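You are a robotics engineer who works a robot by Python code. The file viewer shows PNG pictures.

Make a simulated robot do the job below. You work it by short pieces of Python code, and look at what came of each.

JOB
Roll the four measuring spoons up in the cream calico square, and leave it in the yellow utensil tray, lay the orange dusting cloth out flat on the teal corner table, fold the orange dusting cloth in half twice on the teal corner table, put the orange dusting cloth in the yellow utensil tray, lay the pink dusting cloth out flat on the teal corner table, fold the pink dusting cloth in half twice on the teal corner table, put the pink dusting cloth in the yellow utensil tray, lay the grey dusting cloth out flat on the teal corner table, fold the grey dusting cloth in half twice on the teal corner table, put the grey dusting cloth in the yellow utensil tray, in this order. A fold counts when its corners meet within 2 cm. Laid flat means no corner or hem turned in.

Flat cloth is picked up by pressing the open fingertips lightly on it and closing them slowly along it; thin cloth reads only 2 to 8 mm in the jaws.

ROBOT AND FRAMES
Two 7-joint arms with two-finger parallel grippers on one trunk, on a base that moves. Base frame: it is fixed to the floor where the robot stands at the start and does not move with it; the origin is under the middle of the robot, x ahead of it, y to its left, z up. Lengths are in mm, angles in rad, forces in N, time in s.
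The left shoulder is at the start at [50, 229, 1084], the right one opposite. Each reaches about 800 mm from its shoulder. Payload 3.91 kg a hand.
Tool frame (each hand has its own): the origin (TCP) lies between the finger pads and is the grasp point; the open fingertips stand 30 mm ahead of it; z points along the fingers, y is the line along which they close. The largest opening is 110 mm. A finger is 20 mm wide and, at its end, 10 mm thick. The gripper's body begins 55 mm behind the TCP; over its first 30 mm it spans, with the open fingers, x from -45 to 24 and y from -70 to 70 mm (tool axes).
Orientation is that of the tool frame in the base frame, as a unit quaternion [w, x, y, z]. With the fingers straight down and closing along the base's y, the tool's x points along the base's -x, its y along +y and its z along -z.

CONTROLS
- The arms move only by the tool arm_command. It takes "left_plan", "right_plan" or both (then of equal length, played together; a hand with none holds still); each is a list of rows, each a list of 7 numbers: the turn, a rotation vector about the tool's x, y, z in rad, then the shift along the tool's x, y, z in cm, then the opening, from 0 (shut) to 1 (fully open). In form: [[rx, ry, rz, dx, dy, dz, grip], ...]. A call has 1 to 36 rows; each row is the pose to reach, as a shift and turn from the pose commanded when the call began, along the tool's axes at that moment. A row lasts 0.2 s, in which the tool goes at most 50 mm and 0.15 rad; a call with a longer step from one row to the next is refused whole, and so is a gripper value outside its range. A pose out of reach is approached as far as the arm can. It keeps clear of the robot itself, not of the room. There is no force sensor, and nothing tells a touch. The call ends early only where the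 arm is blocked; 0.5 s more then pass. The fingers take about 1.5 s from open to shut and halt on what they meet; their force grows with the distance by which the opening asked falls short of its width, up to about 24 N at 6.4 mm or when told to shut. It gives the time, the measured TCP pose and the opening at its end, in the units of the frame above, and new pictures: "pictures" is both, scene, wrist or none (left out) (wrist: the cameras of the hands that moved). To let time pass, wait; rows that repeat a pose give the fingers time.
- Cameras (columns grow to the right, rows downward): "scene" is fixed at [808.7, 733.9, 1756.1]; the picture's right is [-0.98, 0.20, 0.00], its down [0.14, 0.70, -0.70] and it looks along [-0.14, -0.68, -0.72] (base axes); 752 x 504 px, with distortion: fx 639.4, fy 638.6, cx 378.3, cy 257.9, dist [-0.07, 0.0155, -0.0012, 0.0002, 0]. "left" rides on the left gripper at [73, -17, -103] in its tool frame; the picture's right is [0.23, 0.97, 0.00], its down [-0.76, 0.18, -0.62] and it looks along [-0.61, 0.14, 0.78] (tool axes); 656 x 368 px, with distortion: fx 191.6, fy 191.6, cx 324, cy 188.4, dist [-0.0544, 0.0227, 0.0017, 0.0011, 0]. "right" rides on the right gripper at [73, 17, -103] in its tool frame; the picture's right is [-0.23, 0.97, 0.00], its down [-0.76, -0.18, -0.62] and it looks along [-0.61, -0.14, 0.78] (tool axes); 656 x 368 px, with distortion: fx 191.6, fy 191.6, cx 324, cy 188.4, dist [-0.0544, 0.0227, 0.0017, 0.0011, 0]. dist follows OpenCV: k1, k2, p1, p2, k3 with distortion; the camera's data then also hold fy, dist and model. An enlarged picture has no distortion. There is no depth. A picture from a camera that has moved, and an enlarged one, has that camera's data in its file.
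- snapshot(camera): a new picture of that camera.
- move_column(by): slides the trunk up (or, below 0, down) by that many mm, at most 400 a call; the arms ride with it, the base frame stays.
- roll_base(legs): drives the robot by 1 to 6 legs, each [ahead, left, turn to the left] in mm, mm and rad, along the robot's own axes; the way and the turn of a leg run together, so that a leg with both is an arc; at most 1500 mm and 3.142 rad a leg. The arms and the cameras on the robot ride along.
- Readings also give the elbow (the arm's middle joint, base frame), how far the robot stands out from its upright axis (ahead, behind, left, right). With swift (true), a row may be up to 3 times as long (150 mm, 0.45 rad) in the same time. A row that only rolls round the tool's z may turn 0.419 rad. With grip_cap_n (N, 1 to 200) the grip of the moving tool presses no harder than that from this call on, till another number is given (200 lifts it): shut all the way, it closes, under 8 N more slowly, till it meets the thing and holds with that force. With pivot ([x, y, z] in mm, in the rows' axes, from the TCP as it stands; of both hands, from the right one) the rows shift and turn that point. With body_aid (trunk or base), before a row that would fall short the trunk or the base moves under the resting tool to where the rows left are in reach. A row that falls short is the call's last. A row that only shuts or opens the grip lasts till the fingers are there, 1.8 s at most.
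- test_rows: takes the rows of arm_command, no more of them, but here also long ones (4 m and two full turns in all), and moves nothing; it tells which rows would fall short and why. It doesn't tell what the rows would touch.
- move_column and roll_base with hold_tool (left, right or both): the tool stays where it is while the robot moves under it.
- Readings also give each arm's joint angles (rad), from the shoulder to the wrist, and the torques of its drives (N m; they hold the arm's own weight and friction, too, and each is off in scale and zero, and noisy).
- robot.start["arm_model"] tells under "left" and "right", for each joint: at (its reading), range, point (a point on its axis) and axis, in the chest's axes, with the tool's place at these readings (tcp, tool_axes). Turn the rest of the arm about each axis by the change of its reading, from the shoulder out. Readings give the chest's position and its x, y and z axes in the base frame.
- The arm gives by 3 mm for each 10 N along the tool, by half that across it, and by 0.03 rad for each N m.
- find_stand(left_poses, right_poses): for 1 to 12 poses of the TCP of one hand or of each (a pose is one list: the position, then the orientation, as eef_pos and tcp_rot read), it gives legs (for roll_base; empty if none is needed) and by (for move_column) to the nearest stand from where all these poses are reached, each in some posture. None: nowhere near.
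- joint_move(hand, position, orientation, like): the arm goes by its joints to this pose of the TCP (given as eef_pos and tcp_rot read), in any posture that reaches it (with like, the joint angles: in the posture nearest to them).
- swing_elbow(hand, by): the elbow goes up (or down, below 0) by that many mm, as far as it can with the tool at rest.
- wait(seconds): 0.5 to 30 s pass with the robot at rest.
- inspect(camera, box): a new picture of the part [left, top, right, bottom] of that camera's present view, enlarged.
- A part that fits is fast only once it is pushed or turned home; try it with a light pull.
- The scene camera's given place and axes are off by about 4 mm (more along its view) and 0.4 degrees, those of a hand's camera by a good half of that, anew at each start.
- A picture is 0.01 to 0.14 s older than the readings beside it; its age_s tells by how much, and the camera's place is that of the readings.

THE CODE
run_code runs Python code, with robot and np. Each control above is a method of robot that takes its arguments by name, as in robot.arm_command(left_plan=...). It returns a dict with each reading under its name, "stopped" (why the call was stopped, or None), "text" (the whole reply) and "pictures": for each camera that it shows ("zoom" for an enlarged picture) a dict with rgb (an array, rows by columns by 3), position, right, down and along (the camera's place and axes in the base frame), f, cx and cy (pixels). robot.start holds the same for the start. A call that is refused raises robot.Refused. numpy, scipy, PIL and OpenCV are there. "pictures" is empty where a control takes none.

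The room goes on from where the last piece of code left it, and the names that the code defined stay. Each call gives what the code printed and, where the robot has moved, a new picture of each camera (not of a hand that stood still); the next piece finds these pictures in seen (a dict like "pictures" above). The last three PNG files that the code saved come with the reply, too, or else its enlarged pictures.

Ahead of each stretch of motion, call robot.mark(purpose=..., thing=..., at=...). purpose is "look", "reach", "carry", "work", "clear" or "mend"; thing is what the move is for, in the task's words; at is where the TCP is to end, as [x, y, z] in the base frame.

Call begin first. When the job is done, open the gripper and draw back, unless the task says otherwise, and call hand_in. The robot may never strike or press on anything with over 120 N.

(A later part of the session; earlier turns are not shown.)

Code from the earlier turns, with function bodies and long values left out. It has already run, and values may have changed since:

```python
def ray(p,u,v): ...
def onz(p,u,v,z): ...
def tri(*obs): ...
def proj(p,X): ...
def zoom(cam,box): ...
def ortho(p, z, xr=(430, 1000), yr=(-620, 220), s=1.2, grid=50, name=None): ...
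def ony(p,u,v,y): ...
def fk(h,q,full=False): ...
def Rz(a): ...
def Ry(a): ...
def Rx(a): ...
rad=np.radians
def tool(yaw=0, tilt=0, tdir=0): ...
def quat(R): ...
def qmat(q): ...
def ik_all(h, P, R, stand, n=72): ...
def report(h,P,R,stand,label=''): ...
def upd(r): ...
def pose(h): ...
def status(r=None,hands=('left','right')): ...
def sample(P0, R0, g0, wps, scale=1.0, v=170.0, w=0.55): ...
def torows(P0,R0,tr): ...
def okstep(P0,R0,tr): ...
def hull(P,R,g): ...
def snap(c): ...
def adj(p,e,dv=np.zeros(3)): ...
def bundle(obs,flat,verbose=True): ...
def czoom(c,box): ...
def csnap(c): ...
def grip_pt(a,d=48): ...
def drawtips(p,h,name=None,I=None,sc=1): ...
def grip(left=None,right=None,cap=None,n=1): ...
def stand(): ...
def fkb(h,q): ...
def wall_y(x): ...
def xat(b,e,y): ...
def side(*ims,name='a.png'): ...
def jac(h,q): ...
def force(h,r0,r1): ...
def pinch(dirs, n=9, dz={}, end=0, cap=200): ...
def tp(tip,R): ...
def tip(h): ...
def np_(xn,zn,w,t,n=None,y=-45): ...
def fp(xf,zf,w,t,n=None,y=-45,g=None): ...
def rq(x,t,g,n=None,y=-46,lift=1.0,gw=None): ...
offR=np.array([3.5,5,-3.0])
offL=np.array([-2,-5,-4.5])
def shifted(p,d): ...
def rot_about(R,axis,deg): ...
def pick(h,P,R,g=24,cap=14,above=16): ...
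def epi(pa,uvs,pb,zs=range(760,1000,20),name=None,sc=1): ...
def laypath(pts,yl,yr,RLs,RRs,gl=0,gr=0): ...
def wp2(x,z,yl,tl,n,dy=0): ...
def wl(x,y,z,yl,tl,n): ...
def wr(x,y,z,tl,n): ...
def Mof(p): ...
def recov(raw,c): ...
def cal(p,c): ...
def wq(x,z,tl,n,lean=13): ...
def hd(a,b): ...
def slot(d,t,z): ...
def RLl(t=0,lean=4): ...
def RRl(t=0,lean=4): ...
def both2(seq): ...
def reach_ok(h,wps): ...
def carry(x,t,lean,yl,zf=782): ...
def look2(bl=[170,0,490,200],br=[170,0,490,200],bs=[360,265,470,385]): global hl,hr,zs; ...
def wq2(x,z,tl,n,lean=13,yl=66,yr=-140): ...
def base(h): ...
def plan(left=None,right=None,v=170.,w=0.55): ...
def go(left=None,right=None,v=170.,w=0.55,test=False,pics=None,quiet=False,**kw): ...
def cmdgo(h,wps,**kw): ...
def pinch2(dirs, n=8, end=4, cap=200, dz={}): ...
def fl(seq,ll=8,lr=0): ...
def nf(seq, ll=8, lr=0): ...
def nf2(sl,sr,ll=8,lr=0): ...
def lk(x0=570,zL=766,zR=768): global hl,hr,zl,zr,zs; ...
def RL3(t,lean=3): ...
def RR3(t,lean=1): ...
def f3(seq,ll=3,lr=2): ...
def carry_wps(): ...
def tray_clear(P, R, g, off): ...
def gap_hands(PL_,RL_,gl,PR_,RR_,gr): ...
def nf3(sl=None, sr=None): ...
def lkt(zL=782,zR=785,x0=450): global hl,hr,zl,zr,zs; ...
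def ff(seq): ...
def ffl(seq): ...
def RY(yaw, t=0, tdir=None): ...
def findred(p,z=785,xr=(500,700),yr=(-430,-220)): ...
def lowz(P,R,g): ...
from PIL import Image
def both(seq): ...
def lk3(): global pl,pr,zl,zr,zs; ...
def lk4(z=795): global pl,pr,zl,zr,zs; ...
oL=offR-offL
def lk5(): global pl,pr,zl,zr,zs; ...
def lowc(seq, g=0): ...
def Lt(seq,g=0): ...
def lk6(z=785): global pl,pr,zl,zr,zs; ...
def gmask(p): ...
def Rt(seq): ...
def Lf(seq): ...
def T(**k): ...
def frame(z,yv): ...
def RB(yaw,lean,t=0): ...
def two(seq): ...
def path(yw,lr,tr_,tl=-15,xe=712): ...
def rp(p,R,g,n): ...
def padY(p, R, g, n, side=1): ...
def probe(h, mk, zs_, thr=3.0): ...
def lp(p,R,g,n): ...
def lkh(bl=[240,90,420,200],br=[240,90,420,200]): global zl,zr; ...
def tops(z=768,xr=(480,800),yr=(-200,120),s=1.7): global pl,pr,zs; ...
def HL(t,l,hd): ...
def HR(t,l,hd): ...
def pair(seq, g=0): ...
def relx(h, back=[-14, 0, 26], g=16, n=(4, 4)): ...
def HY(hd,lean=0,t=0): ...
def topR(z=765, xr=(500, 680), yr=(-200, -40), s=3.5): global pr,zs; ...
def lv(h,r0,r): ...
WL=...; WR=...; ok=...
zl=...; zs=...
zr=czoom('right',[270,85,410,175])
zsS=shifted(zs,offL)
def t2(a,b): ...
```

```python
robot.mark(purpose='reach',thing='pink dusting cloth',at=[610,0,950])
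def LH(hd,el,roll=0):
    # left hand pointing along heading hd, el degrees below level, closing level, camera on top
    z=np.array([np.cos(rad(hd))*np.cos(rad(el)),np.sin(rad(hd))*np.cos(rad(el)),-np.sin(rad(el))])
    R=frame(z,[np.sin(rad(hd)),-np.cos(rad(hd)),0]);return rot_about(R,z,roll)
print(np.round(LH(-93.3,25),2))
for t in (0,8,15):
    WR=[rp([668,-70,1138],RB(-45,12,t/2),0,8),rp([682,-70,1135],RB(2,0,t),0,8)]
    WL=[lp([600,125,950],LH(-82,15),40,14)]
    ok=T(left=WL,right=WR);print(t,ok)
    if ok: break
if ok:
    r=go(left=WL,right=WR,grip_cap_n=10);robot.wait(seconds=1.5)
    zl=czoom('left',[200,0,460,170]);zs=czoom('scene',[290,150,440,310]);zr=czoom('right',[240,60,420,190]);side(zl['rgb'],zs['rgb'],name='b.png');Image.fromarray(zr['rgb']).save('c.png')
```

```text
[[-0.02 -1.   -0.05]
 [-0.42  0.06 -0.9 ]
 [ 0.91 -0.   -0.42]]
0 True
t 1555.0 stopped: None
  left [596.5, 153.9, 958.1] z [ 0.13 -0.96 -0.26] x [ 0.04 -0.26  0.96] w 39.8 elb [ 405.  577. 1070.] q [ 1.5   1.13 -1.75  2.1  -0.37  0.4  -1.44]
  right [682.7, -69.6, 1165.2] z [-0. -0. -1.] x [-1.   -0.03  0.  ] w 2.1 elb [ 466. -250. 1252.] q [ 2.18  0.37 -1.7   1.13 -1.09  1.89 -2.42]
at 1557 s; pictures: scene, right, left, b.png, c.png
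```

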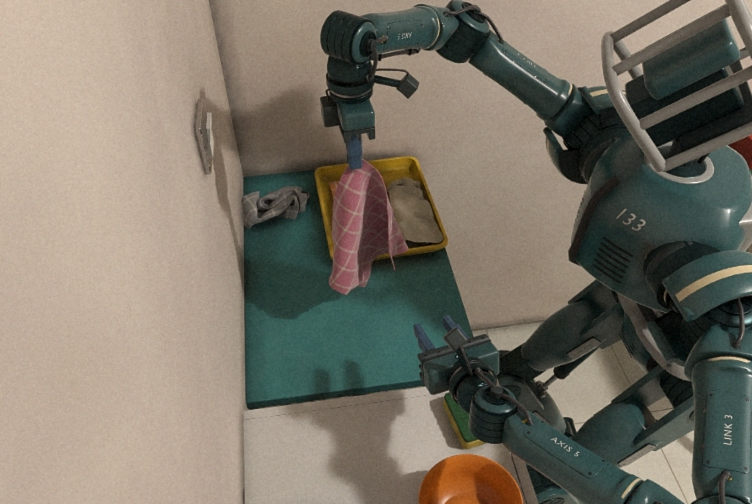

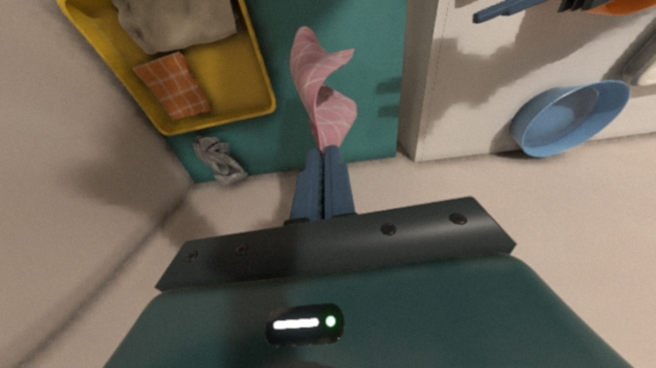

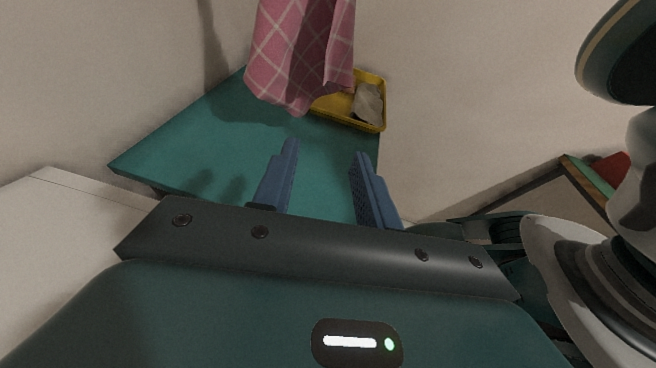

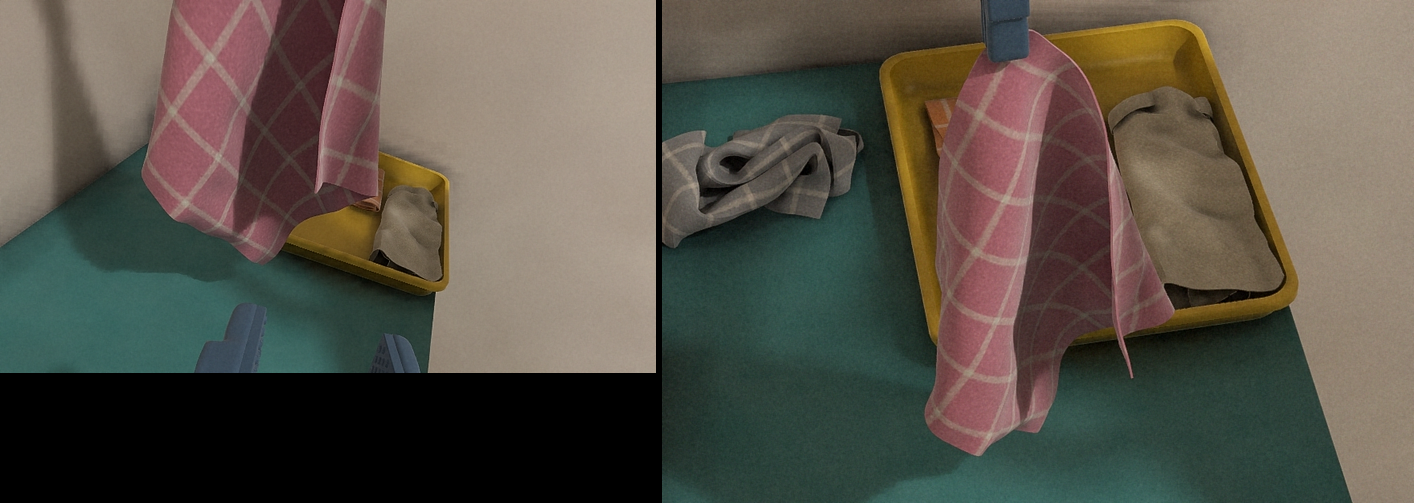

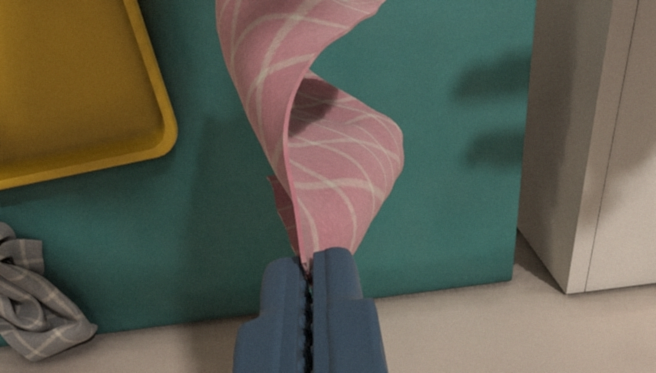

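```python
zl=czoom('left',[290,10,380,100]);zs=shifted(czoom('scene',[365,215,425,280]),offL);zr=shifted(czoom('right',[280,15,370,95]),-oL)
side(zl['rgb'],zs['rgb'],name='b.png');Image.fromarray(zr['rgb']).save('c.png')
```

```text
at 1557 s; pictures: b.png, c.png
```

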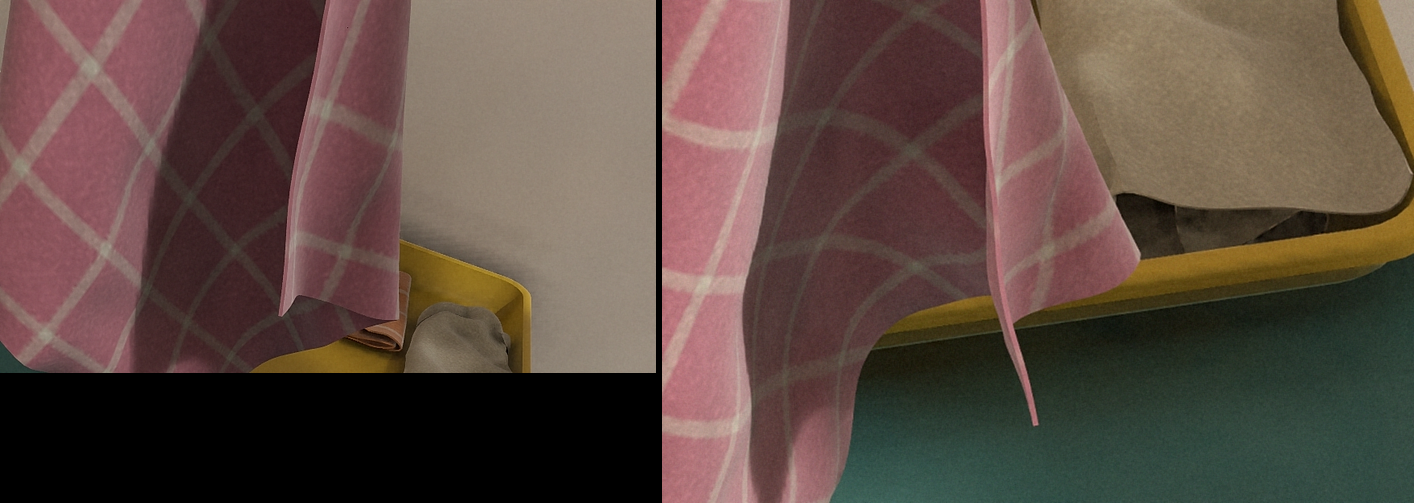

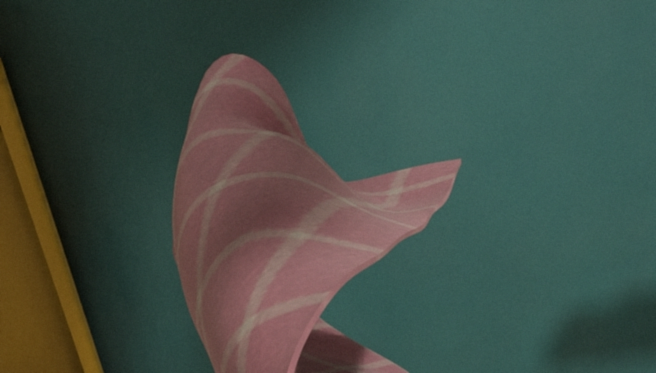

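```python
D=tri((zl,282,316),(zs,1036-662,425),(zr,462,159));print(D,tri((zl,282,316),(zr,462,159)),tri((zs,1036-662,425),(zr,462,159)))
D=D[0]
# plane of the flap, from the two edge-on views: points read in the right camera, put on the line seen by the scene camera
def onplane(p,uv,P0,n):
    o,d=ray(p,*uv);return o+d*((P0-o)@n)/(d@n)
o1,d1=ray(zs,1036-662,425);o2,d2=ray(zs,1003-662,310);n=np.cross(d1,d2);n/=np.linalg.norm(n);print('normal',n)
for nm,uv in [('first crossing',(394,190)),('bottom edge stripe1',(402,169)),('bottom edge 45',(345,182)),('side stripe1',(452,177)),('side',(440,207)),('side2',(418,229))]:
    print(nm,np.round(onplane(zr,uv,D,n)))
```

```text
(array([621.99375869, -25.26160023, 929.96087846]), [2.1, 2.0, 3.3]) (array([621.16047834, -25.54094813, 931.12617736]), [2.5, 2.5]) (array([621.00569728, -25.77432269, 927.00386336]), [2.2, 2.2])
normal [-0.97880142  0.0142009   0.20431866]
first crossing [622. -48. 933.]
bottom edge stripe1 [618. -44. 913.]
bottom edge 45 [618. -63. 913.]
side stripe1 [623. -30. 933.]
side [628. -37. 958.]
side2 [630. -45. 972.]
at 1557 s; pictures: none, as the robot has not moved
```

```python
robot.mark(purpose='reach',thing='pink dusting cloth',at=[622,-20,943])
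RL=LH(-89,15)
W=[lp([617,35,955],RL,34,4),lp([621.5,-15,944],RL,30,3),lp([622,-49,935],RL,28,3)]
print(T(left=W));r=go(left=W,grip_cap_n=200)
zl=czoom('left',[270,90,400,190]);zr=czoom('right',[280,0,420,100]);side(zl['rgb'],zr['rgb'],name='b.png')
```

```text
True
t 1559.7 stopped: None
  left [620.6, -20.1, 942.8] z [ 0.01 -0.97 -0.26] x [ 0.   -0.26  0.97] w 28.3 elb [ 525.  442. 1058.] q [ 1.49  0.54 -1.76  1.79 -0.37  0.24 -1.37]
at 1560 s; pictures: scene, left, b.png
```

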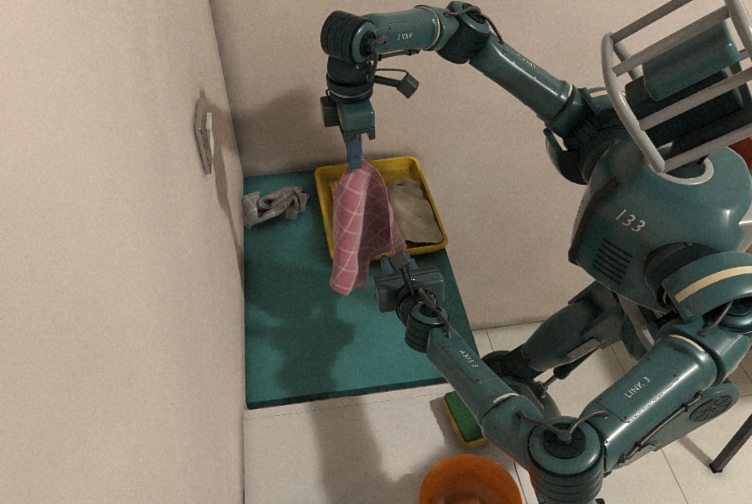

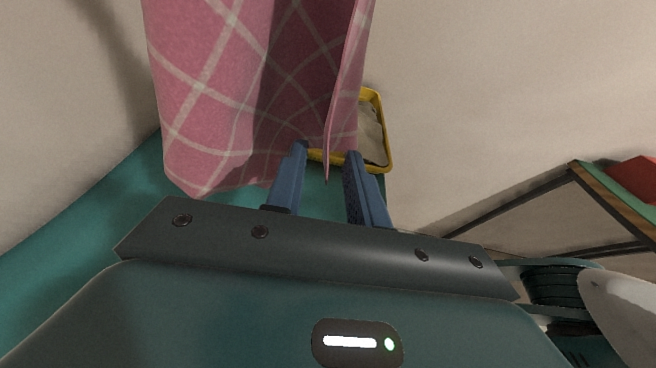

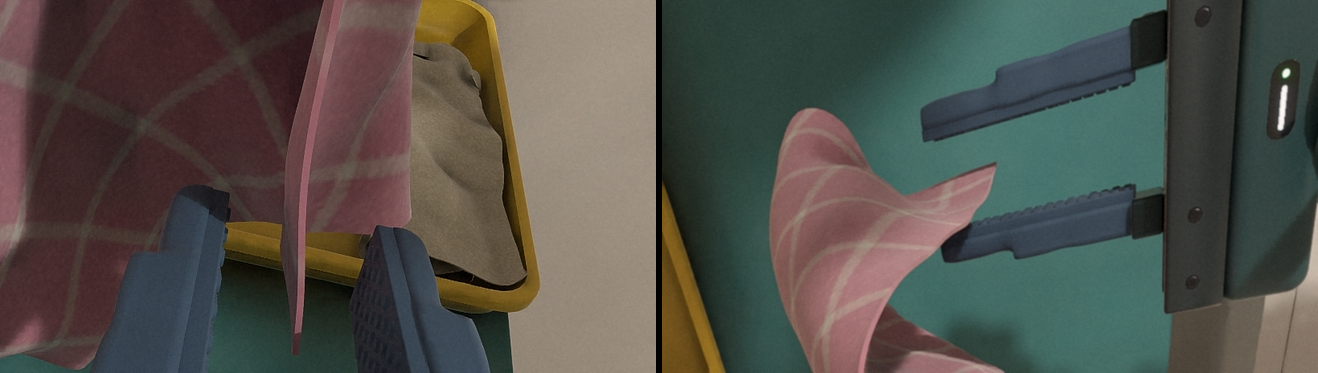

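```python
r=go(left=[lp([622,-49,935],RL,5,4)],grip_cap_n=200,quiet=True)
r=pinch2({'left':[0,0,0]},n=2,end=0,cap=10)
import linecache
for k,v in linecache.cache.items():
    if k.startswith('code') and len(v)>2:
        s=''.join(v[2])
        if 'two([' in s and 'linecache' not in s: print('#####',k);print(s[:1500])
zl=czoom('left',[270,90,400,190]);zr=czoom('right',[280,0,420,100]);side(zl['rgb'],zr['rgb'],name='b.png')
```

```text
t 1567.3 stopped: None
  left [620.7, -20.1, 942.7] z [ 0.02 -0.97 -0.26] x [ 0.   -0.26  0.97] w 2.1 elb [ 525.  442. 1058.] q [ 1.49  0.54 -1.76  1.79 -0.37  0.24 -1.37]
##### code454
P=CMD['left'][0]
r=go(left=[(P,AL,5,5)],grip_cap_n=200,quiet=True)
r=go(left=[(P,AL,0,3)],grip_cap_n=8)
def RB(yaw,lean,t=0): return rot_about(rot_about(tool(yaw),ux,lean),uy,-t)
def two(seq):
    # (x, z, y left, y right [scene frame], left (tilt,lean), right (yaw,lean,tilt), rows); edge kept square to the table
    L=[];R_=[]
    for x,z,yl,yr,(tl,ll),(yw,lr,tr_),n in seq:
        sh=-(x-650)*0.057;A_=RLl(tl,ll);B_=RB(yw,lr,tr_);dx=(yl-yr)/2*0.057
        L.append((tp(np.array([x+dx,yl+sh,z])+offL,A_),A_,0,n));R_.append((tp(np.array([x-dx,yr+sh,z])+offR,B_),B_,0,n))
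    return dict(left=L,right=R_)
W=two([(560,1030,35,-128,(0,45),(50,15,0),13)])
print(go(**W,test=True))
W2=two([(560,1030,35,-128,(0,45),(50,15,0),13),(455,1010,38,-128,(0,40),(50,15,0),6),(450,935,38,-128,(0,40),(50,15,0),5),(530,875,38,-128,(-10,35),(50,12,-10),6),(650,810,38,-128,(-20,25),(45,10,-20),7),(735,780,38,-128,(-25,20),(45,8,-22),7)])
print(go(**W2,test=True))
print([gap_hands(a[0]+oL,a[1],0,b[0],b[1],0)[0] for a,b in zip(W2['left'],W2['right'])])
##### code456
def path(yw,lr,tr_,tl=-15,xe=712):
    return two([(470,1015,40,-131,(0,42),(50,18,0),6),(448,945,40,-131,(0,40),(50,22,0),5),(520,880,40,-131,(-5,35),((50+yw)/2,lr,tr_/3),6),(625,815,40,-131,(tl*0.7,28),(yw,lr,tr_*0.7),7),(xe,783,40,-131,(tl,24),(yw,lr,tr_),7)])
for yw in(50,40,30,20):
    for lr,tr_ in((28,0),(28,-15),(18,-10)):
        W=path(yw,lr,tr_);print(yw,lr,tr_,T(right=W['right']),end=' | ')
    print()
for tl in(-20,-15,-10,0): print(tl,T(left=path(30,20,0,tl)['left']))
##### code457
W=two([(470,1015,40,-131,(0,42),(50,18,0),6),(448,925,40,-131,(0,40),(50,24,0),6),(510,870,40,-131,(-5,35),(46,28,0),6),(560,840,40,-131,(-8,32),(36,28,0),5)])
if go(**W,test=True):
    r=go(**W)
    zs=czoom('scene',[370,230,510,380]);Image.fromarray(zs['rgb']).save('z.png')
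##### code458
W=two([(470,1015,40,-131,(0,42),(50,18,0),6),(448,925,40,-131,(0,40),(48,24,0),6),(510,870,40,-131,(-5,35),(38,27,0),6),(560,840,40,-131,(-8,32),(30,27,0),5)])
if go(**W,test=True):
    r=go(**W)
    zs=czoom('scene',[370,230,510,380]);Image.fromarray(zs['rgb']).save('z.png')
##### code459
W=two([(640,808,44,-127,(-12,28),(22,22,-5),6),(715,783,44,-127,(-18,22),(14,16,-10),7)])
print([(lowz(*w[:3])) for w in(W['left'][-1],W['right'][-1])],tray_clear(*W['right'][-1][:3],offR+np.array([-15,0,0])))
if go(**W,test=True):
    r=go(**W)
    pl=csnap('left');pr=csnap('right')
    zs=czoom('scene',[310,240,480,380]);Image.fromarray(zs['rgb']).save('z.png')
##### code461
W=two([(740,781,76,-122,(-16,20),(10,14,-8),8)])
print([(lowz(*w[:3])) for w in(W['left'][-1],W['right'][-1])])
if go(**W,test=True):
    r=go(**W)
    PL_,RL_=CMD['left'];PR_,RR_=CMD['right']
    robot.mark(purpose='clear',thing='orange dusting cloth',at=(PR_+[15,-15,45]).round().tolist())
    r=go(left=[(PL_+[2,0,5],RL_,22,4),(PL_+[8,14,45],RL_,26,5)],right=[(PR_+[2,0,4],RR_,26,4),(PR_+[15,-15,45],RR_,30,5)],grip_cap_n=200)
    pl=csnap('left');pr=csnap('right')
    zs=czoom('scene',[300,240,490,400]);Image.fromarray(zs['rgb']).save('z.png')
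at 1568 s; pictures: scene, left, b.png
```

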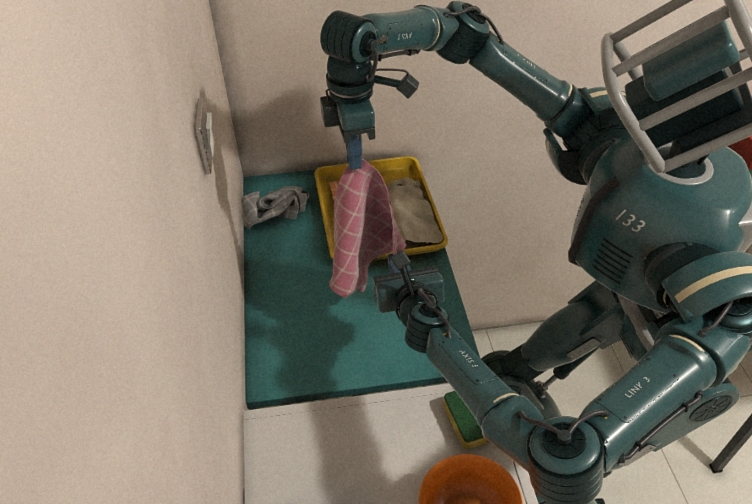

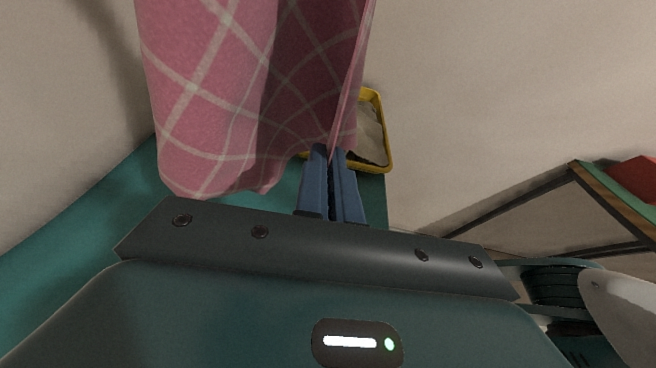

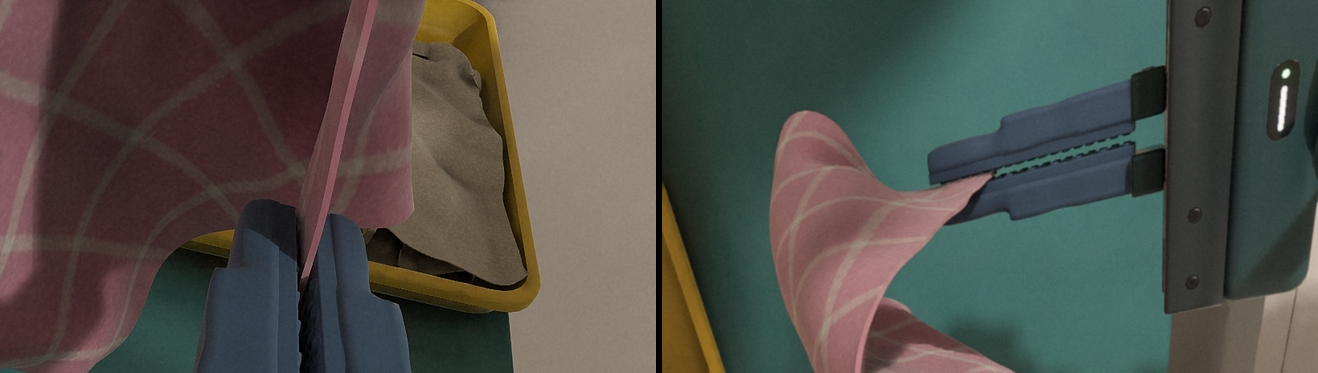

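```python
robot.mark(purpose='work',thing='pink dusting cloth',at=[530,-135,1050])
W=two([(535,1025,62,-141,(0,22),(-93.3,25,0),6)])
W['right']=[rp([640,-105,1100],RB(-35,10,0),0,6),rp([590,-130,1058],RB(-70,20,0),0,6)]+W['right']
W['left']=[lp([605,-5,952],RLl(0,60),0,6),lp([575,40,990],RLl(0,40),0,6)]+W['left']
def chk(W):
    tr,n=plan(W['left'],W['right'])
    d=[np.linalg.norm((a[0]+30*a[1][:,2]+oL)-(b[0]+30*b[1][:,2])) for a,b in zip(tr['left'],tr['right'])]
    g=[gap_hands(a[0]+oL,a[1],a[2],b[0],b[1],b[2])[0] for a,b in zip(tr['left'],tr['right'])]
    print('tip distance %.0f..%.0f, least gap %.0f'%(min(d),max(d),min(g)))
chk(W);ok=go(**W,test=True)
if ok:
    r=go(**W,grip_cap_n=10)
    zs=czoom('scene',[370,150,560,350]);Image.fromarray(zs['rgb']).save('c.png')
```

```text
tip distance 184..204, least gap 125
left rows 18 min tip z 927 body z 917 max x 690 y -48..181
right rows 18 min tip z 1018 body z 1080 max x 726 y -247..-4
every row is in reach
t 1571.7 stopped: None
  left [539.5, 74.7, 1048.2] z [-0.03 -0.37 -0.93] x [-0.06 -0.93  0.37] w 2.1 elb [ 411.  392. 1335.] q [ 2.6   0.33 -2.26  1.97 -0.43  0.82 -0.65]
  right [532.1, -141.3, 1049.8] z [ 0.02  0.43 -0.9 ] x [0.05 0.9  0.43] w 2.3 elb [ 319. -431. 1165.] q [ 2.26  1.19 -1.89  2.09 -0.92  1.39 -0.66]
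at 1572 s; pictures: scene, right, left, c.png
```

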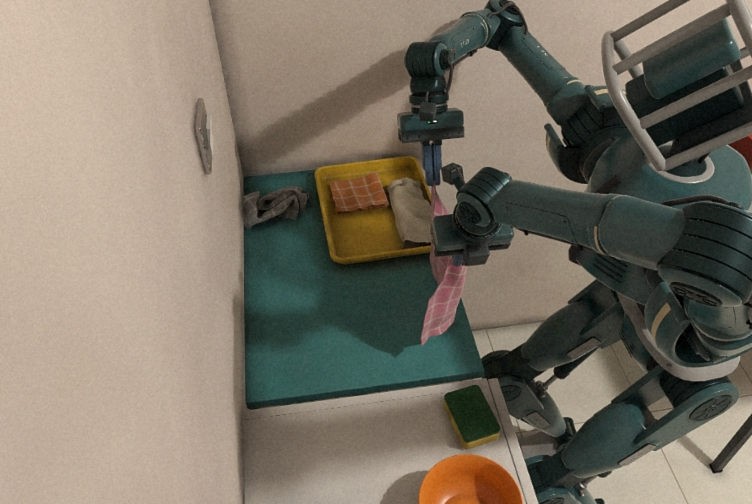

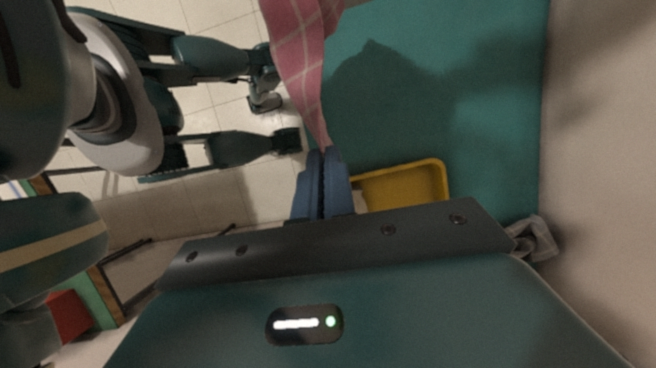

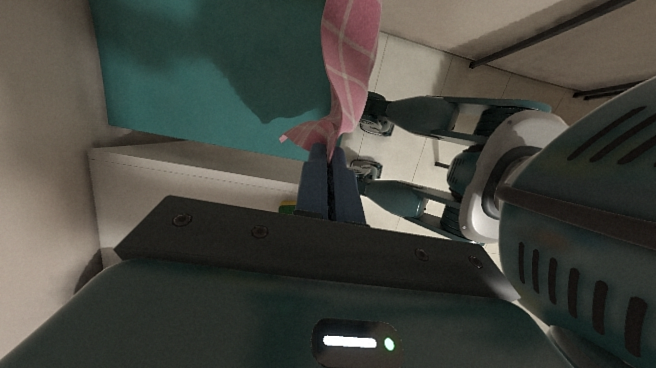

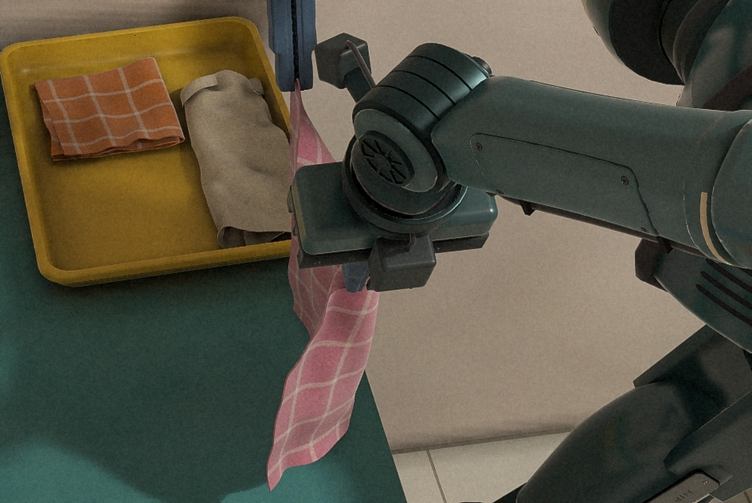

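```python
robot.mark(purpose='work',thing='pink dusting cloth',at=[740,-150,806])
Y=-93.3
def lay(yl,yr,ll=22,lr=24,xe=735):
    return two([(470,1010,yl,yr,(0,ll+6),(Y,lr,0),5),(448,925,yl,yr,(0,ll+8),(Y,lr,0),5),(512,868,yl,yr,(-4,ll+4),(Y,lr,-4),6),(570,835,yl,yr,(-8,ll),(Y,lr,-8),5),(650,804,yl,yr,(-12,ll-3),(Y,lr-2,-12),6),(xe,781,yl,yr,(-16,ll-6),(Y,lr-4,-16),7)])
W=lay(66,-143);chk(W);ok=go(**W,test=True)
print([round(lowz(*w[:3]),1) for w in(W['left'][-1],W['right'][-1])],[tray_clear(*w[:3],offR+np.array([-15,0,0])) for w in W['right'][2:]])
```

```text
tip distance 204..209, least gap 103
left rows 34 min tip z 771 body z 824 max x 851 y -3..195
right rows 34 min tip z 772 body z 821 max x 842 y -246..-90
every row is in reach
[np.float64(771.1), np.float64(772.0)] [(95.2, array([ 530., -145.,  863.])), (61.6, array([ 588., -148.,  830.])), (30.3, array([ 667., -153.,  798.])), (7.0, array([ 752., -158.,  775.]))]
at 1572 s; pictures: scene
```

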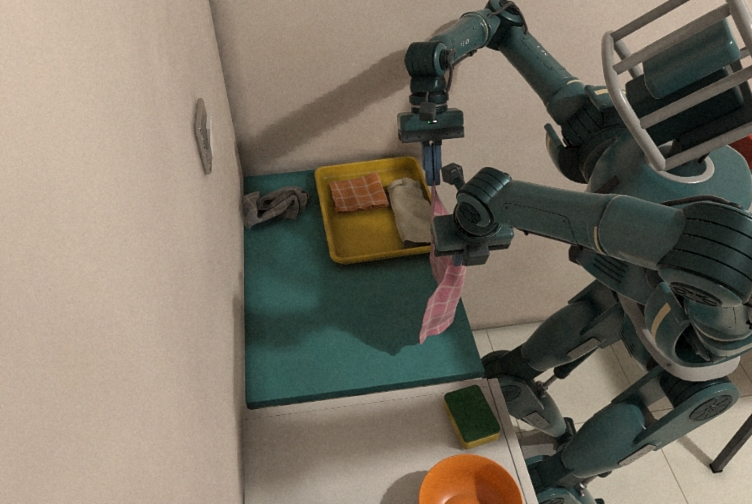

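```python
W1=two([(445,1015,66,-143,(0,28),(Y,24,0),6),(440,930,66,-143,(0,30),(Y,24,0),5),(512,868,66,-143,(-4,26),(Y,24,-4),6),(570,835,66,-143,(-8,22),(Y,24,-8),5)])
ok=go(**W1,test=True)
if not ok: W1={h:W[h][:4] for h in W}
r=go(**W1,grip_cap_n=10)
zs=czoom('scene',[380,230,520,400]);Image.fromarray(zs['rgb']).save('c.png')
```

```text
left rows 22 min tip z 825 body z 882 max x 667 y 23..196
right rows 22 min tip z 827 body z 881 max x 656 y -244..-89
right hand would fall short: row 11 (row 11: joint 4 at its end (1 is at the shoulder); short by 15.0 mm and 0.0 rad; another posture of the arm reaches the last pose; with body_aid the robot looks for a place from which the rows are in reach)
t 1577.3 stopped: None
  left [577.1, 76.3, 858.2] z [-0.15 -0.36 -0.92] x [-0.   -0.93  0.37] w 2.1 elb [ 520.  366. 1218.] q [ 2.07  0.26 -2.35  1.84 -0.71  0.61 -0.66]
  right [570.7, -144.2, 859.2] z [-0.1   0.41 -0.91] x [0.11 0.91 0.4 ] w 2.3 elb [ 378. -413. 1127.] q [ 1.88  1.05 -2.13  1.94 -1.1   1.04 -0.86]
at 1577 s; pictures: scene, right, left, c.png
```

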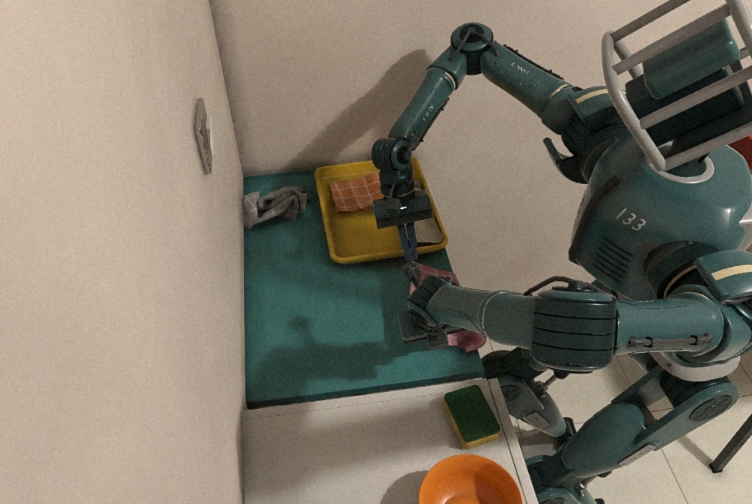

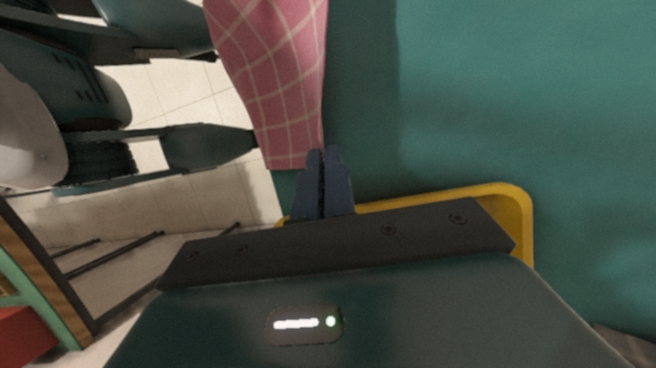

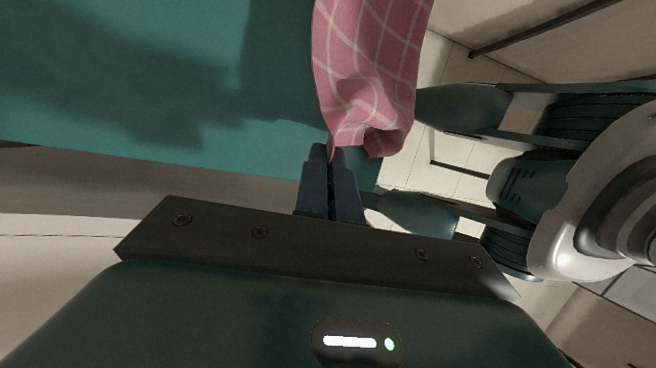

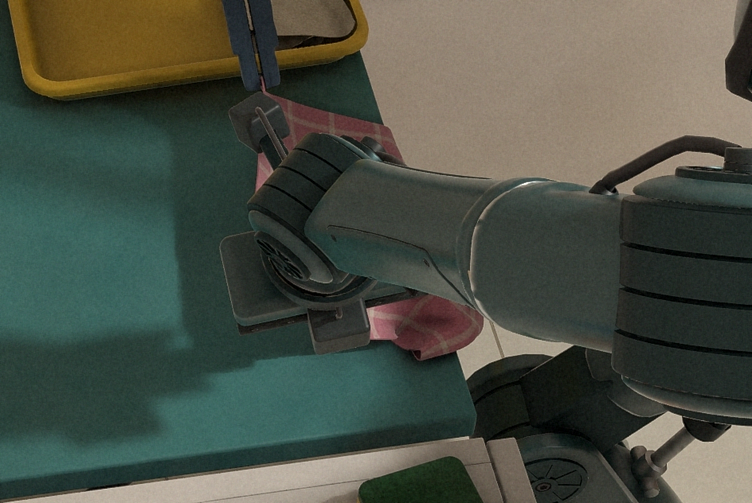

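```python
W2=two([(650,806,66,-143,(-12,19),(Y,22,-12),6),(742,783,66,-143,(-16,16),(Y,20,-16),7)])
if go(**W2,test=True):
    r=go(**W2,grip_cap_n=10)
    tops(768,(460,800),(-200,130),1.8)
```

```text
left rows 13 min tip z 773 body z 826 max x 858 y -3..169
right rows 13 min tip z 774 body z 823 max x 849 y -246..-98
every row is in reach
t 1580.7 stopped: None
  left [753.5, 63.1, 805.3] z [-0.28 -0.26 -0.92] x [ 0.02 -0.96  0.27] w 2.1 elb [ 545.  241. 1053.] q [ 1.5  -0.14 -2.17  0.39 -0.66  1.44 -1.16]
  right [745.9, -153.3, 807.4] z [-0.24  0.36 -0.9 ] x [0.15 0.93 0.33] w 2.3 elb [ 509. -271. 1068.] q [ 1.54  0.43 -2.    0.76 -0.83  1.42 -1.32]
at 1581 s; pictures: scene, right, left, a.png
```

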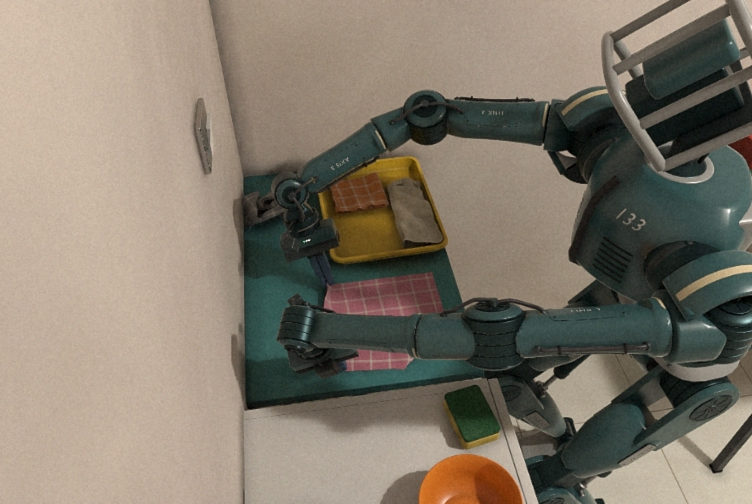

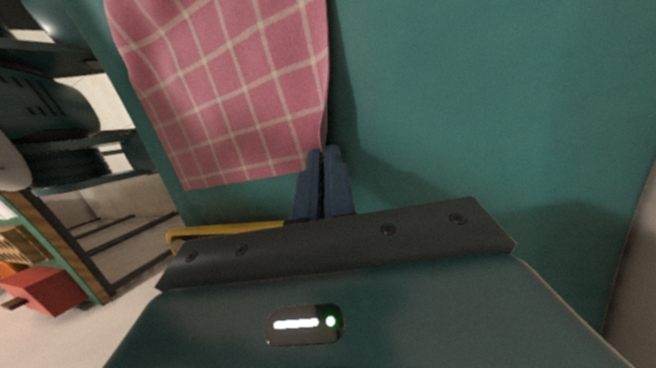

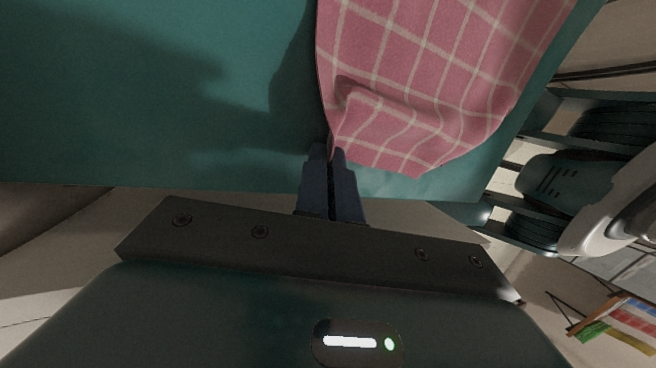

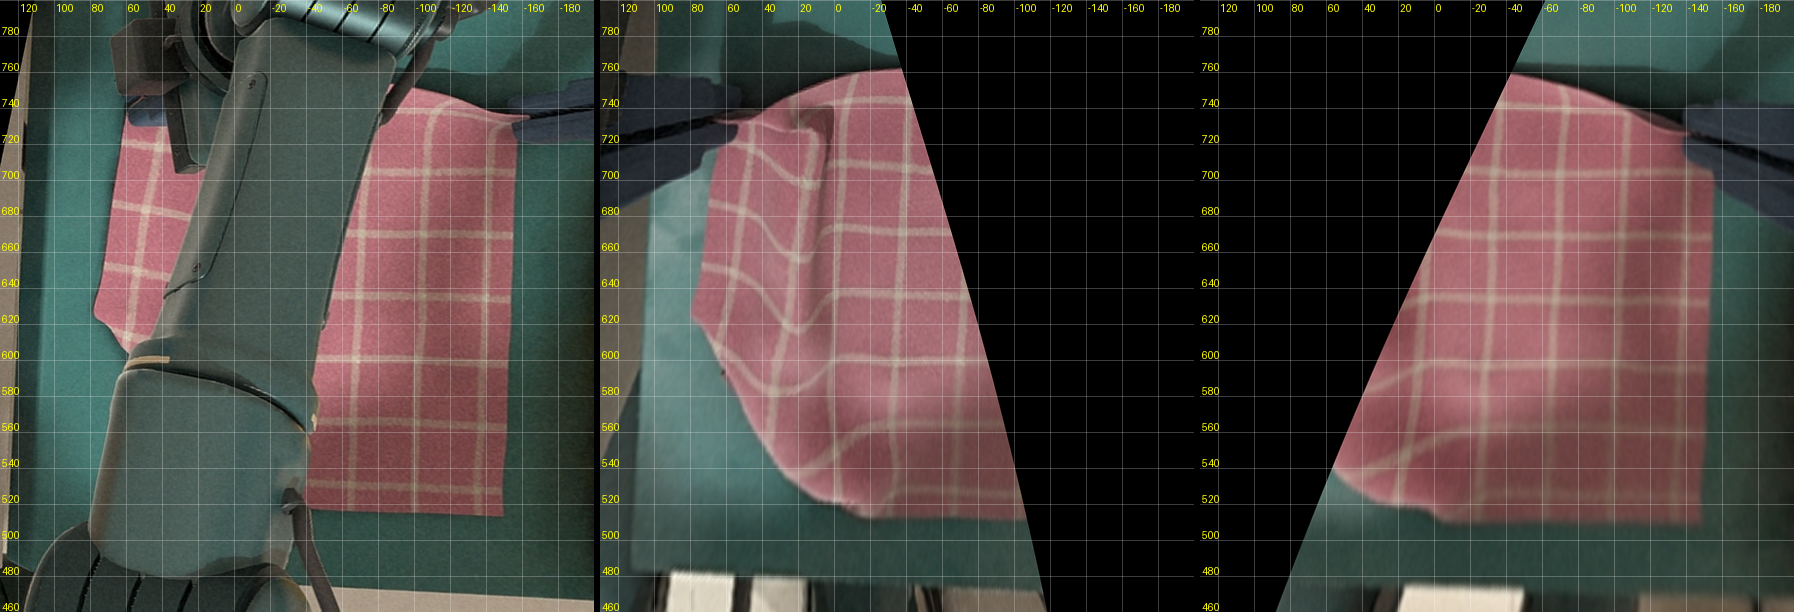

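```python
robot.mark(purpose='mend',thing='pink dusting cloth',at=[520,-150,1050])
W=two([(690,860,70,-145,(-10,18),(Y,22,-10),4),(600,960,74,-146,(-4,18),(Y,24,-4),5),(515,1022,75,-146,(0,18),(Y,24,0),5)])
chk(W)
if go(**W,test=True):
    r=go(**W,grip_cap_n=10);robot.wait(seconds=1)
    zs=czoom('scene',[400,170,530,370]);zl=czoom('left',[250,0,410,190]);zr=czoom('right',[240,0,400,190]);Image.fromarray(zs['rgb']).save('c.png');side(zl['rgb'],zr['rgb'],name='b.png')
```

```text
tip distance 210..221, least gap 106
left rows 14 min tip z 785 body z 839 max x 848 y -1..174
right rows 14 min tip z 786 body z 836 max x 838 y -250..-97
every row is in reach
t 1583.9 stopped: None
  left [520.0, 87.0, 1045.9] z [-0.02 -0.3  -0.95] x [-0.06 -0.95  0.3 ] w 2.1 elb [ 436.  421. 1304.] q [ 2.47  0.44 -2.04  2.03 -0.72  0.98 -0.37]
  right [511.3, -144.7, 1046.8] z [ 0.02  0.41 -0.91] x [0.06 0.91 0.41] w 2.3 elb [ 305. -437. 1159.] q [ 2.31  1.24 -1.9   2.17 -0.92  1.41 -0.63]
at 1585 s; pictures: scene, right, left, c.png, b.png
```

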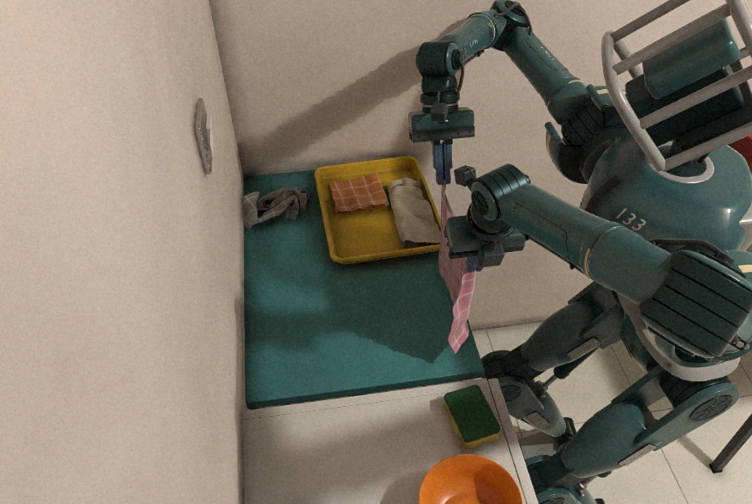

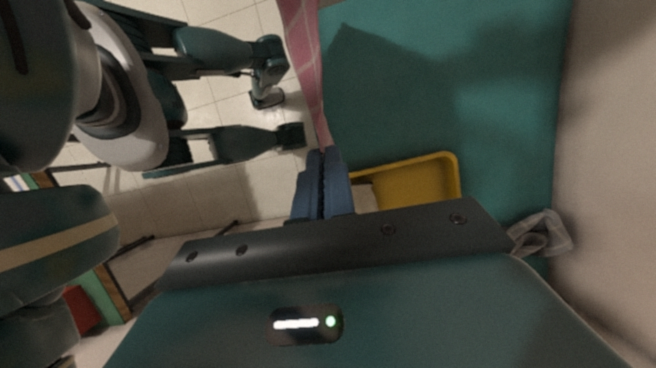

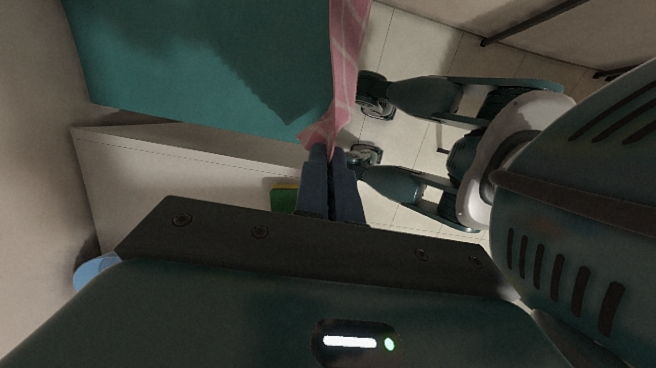

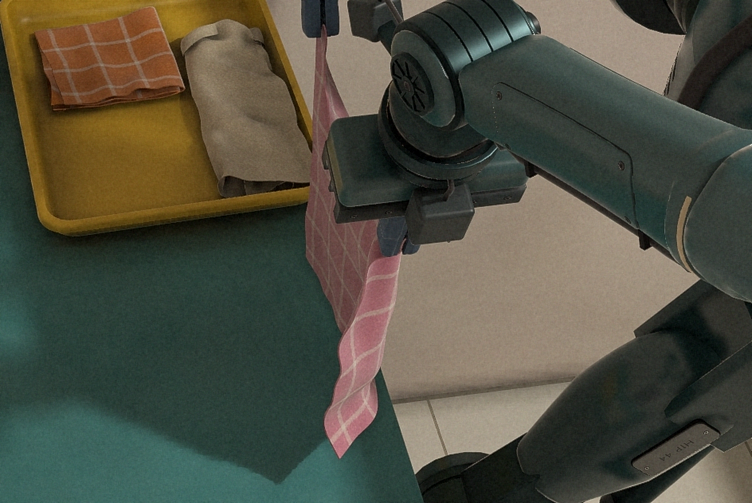

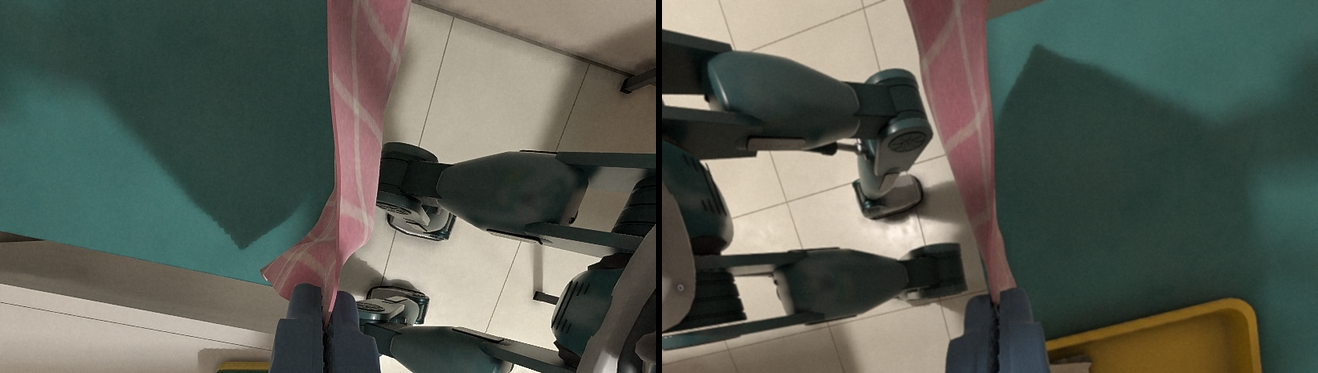

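```python
s_=shifted(zs,offL)
print(tri((s_,340,457),(zl,260,270)),tri((s_,325,418),(zl,260,270)))
for z in (785,795,805): print(np.round(onz(s_,340,457,z)),np.round(onz(s_,306,256,z)))
print(tip('left'),tip('right'))
for x,ll,lr in((448,18,24),(440,24,24),(435,24,30),(440,18,34),(430,30,36)):
    W=two([(x+5,1018,75,-146,(0,ll),(Y,lr,0),5),(x,940,75,-146,(0,ll),(Y,lr,0),5),(512,868,75,-146,(-4,20),(Y,24,-4),6)]);print(x,ll,lr,T(left=W['left']),T(right=W['right']))
```

```text
(array([548.8510204 ,  89.67327024, 817.47867999]), [4.5, 4.5]) (array([553.41322392,  82.83360673, 853.78798027]), [2.6, 2.6])
[536.  69. 785.] [ 506. -132.  785.]
[538.  76. 795.] [ 509. -123.  795.]
[541.  83. 805.] [ 512. -115.  805.]
[ 519.31307393   77.8800878  1017.32806737] [ 511.97406077 -132.38750113 1019.45136176]
448 18 24 True True
440 24 24 True True
435 24 30 True True
440 18 34 True True
430 30 36 True True
at 1587 s; pictures: scene
```

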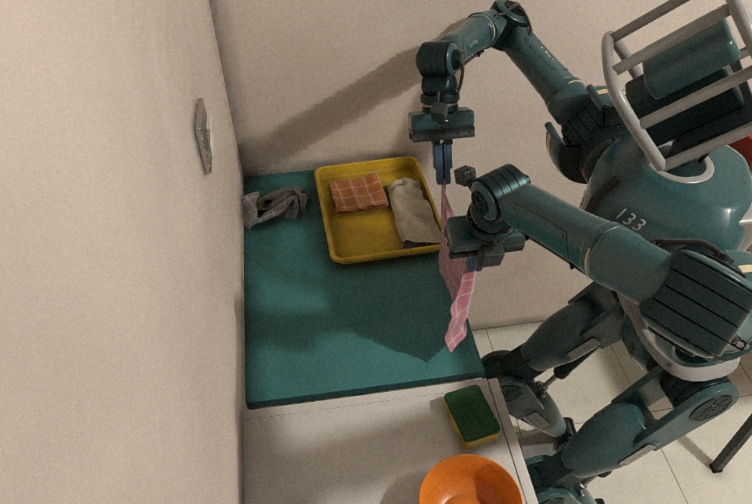

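```python
W=two([(434,1018,75,-146,(0,22),(Y,32,0),6),(432,1012,75,-146,(0,22),(Y,32,0),2),(432,935,75,-146,(0,22),(Y,32,0),5),(512,868,75,-146,(-4,18),(Y,26,-4),6),(570,835,75,-146,(-8,16),(Y,24,-8),5)])
chk(W)
if go(**W,test=True):
    r=go(**W,grip_cap_n=10)
    zs=czoom('scene',[380,230,520,400]);Image.fromarray(zs['rgb']).save('c.png')
```

```text
tip distance 221..221, least gap 125
left rows 24 min tip z 826 body z 889 max x 668 y 16..188
right rows 24 min tip z 827 body z 881 max x 656 y -255..-98
right hand would fall short: row 13 (row 13: joint 4 at its end (1 is at the shoulder); short by 16.0 mm and 0.0 rad; another posture of the arm reaches the last pose; with body_aid the robot looks for a place from which the rows are in reach)
at 1587 s; pictures: scene
```

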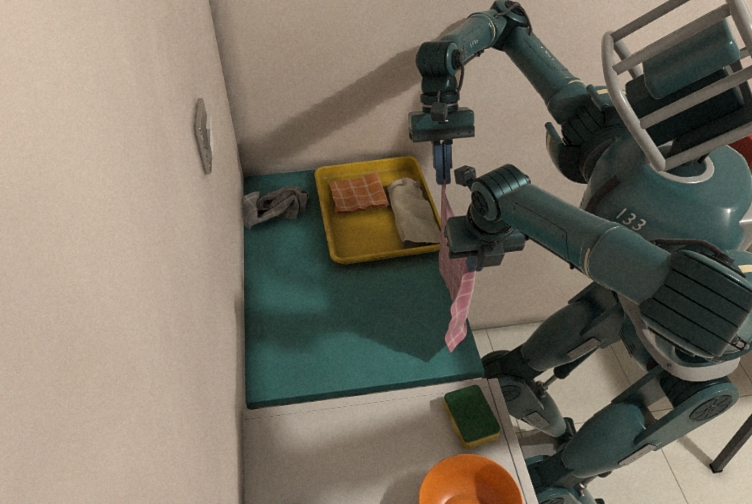

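```python
WL=two([(432,1018,75,-146,(0,22),(Y,32,0),6),(430,1012,75,-146,(0,22),(Y,32,0),2),(432,945,75,-146,(0,22),(Y,32,0),5),(512,872,75,-146,(-4,18),(Y,26,-4),6),(570,835,75,-146,(-8,16),(Y,24,-8),5)])['left']
WR=two([(446,1018,75,-146,(0,22),(Y,26,0),6),(446,1012,75,-146,(0,22),(Y,26,0),2),(448,945,75,-146,(0,22),(Y,26,0),5),(512,872,75,-146,(-4,18),(Y,26,-4),6),(570,835,75,-146,(-8,16),(Y,24,-8),5)])['right']
W=dict(left=WL,right=WR);chk(W)
if go(**W,test=True):
    r=go(**W,grip_cap_n=10)
    zs=czoom('scene',[380,230,520,400]);Image.fromarray(zs['rgb']).save('c.png')
```

```text
tip distance 221..222, least gap 125
left rows 24 min tip z 826 body z 889 max x 668 y 16..188
right rows 24 min tip z 827 body z 881 max x 656 y -248..-97
every row is in reach
t 1592.1 stopped: None
  left [578.2, 82.9, 858.7] z [-0.16 -0.27 -0.95] x [-0.02 -0.96  0.28] w 2.1 elb [ 525.  372. 1204.] q [ 2.01  0.28 -2.26  1.82 -0.9   0.77 -0.51]
  right [569.6, -147.6, 859.1] z [-0.1   0.42 -0.9 ] x [0.11 0.91 0.41] w 2.3 elb [ 374. -417. 1120.] q [ 1.84  1.08 -2.09  1.95 -1.12  1.06 -0.86]
at 1592 s; pictures: scene, right, left, c.png
```

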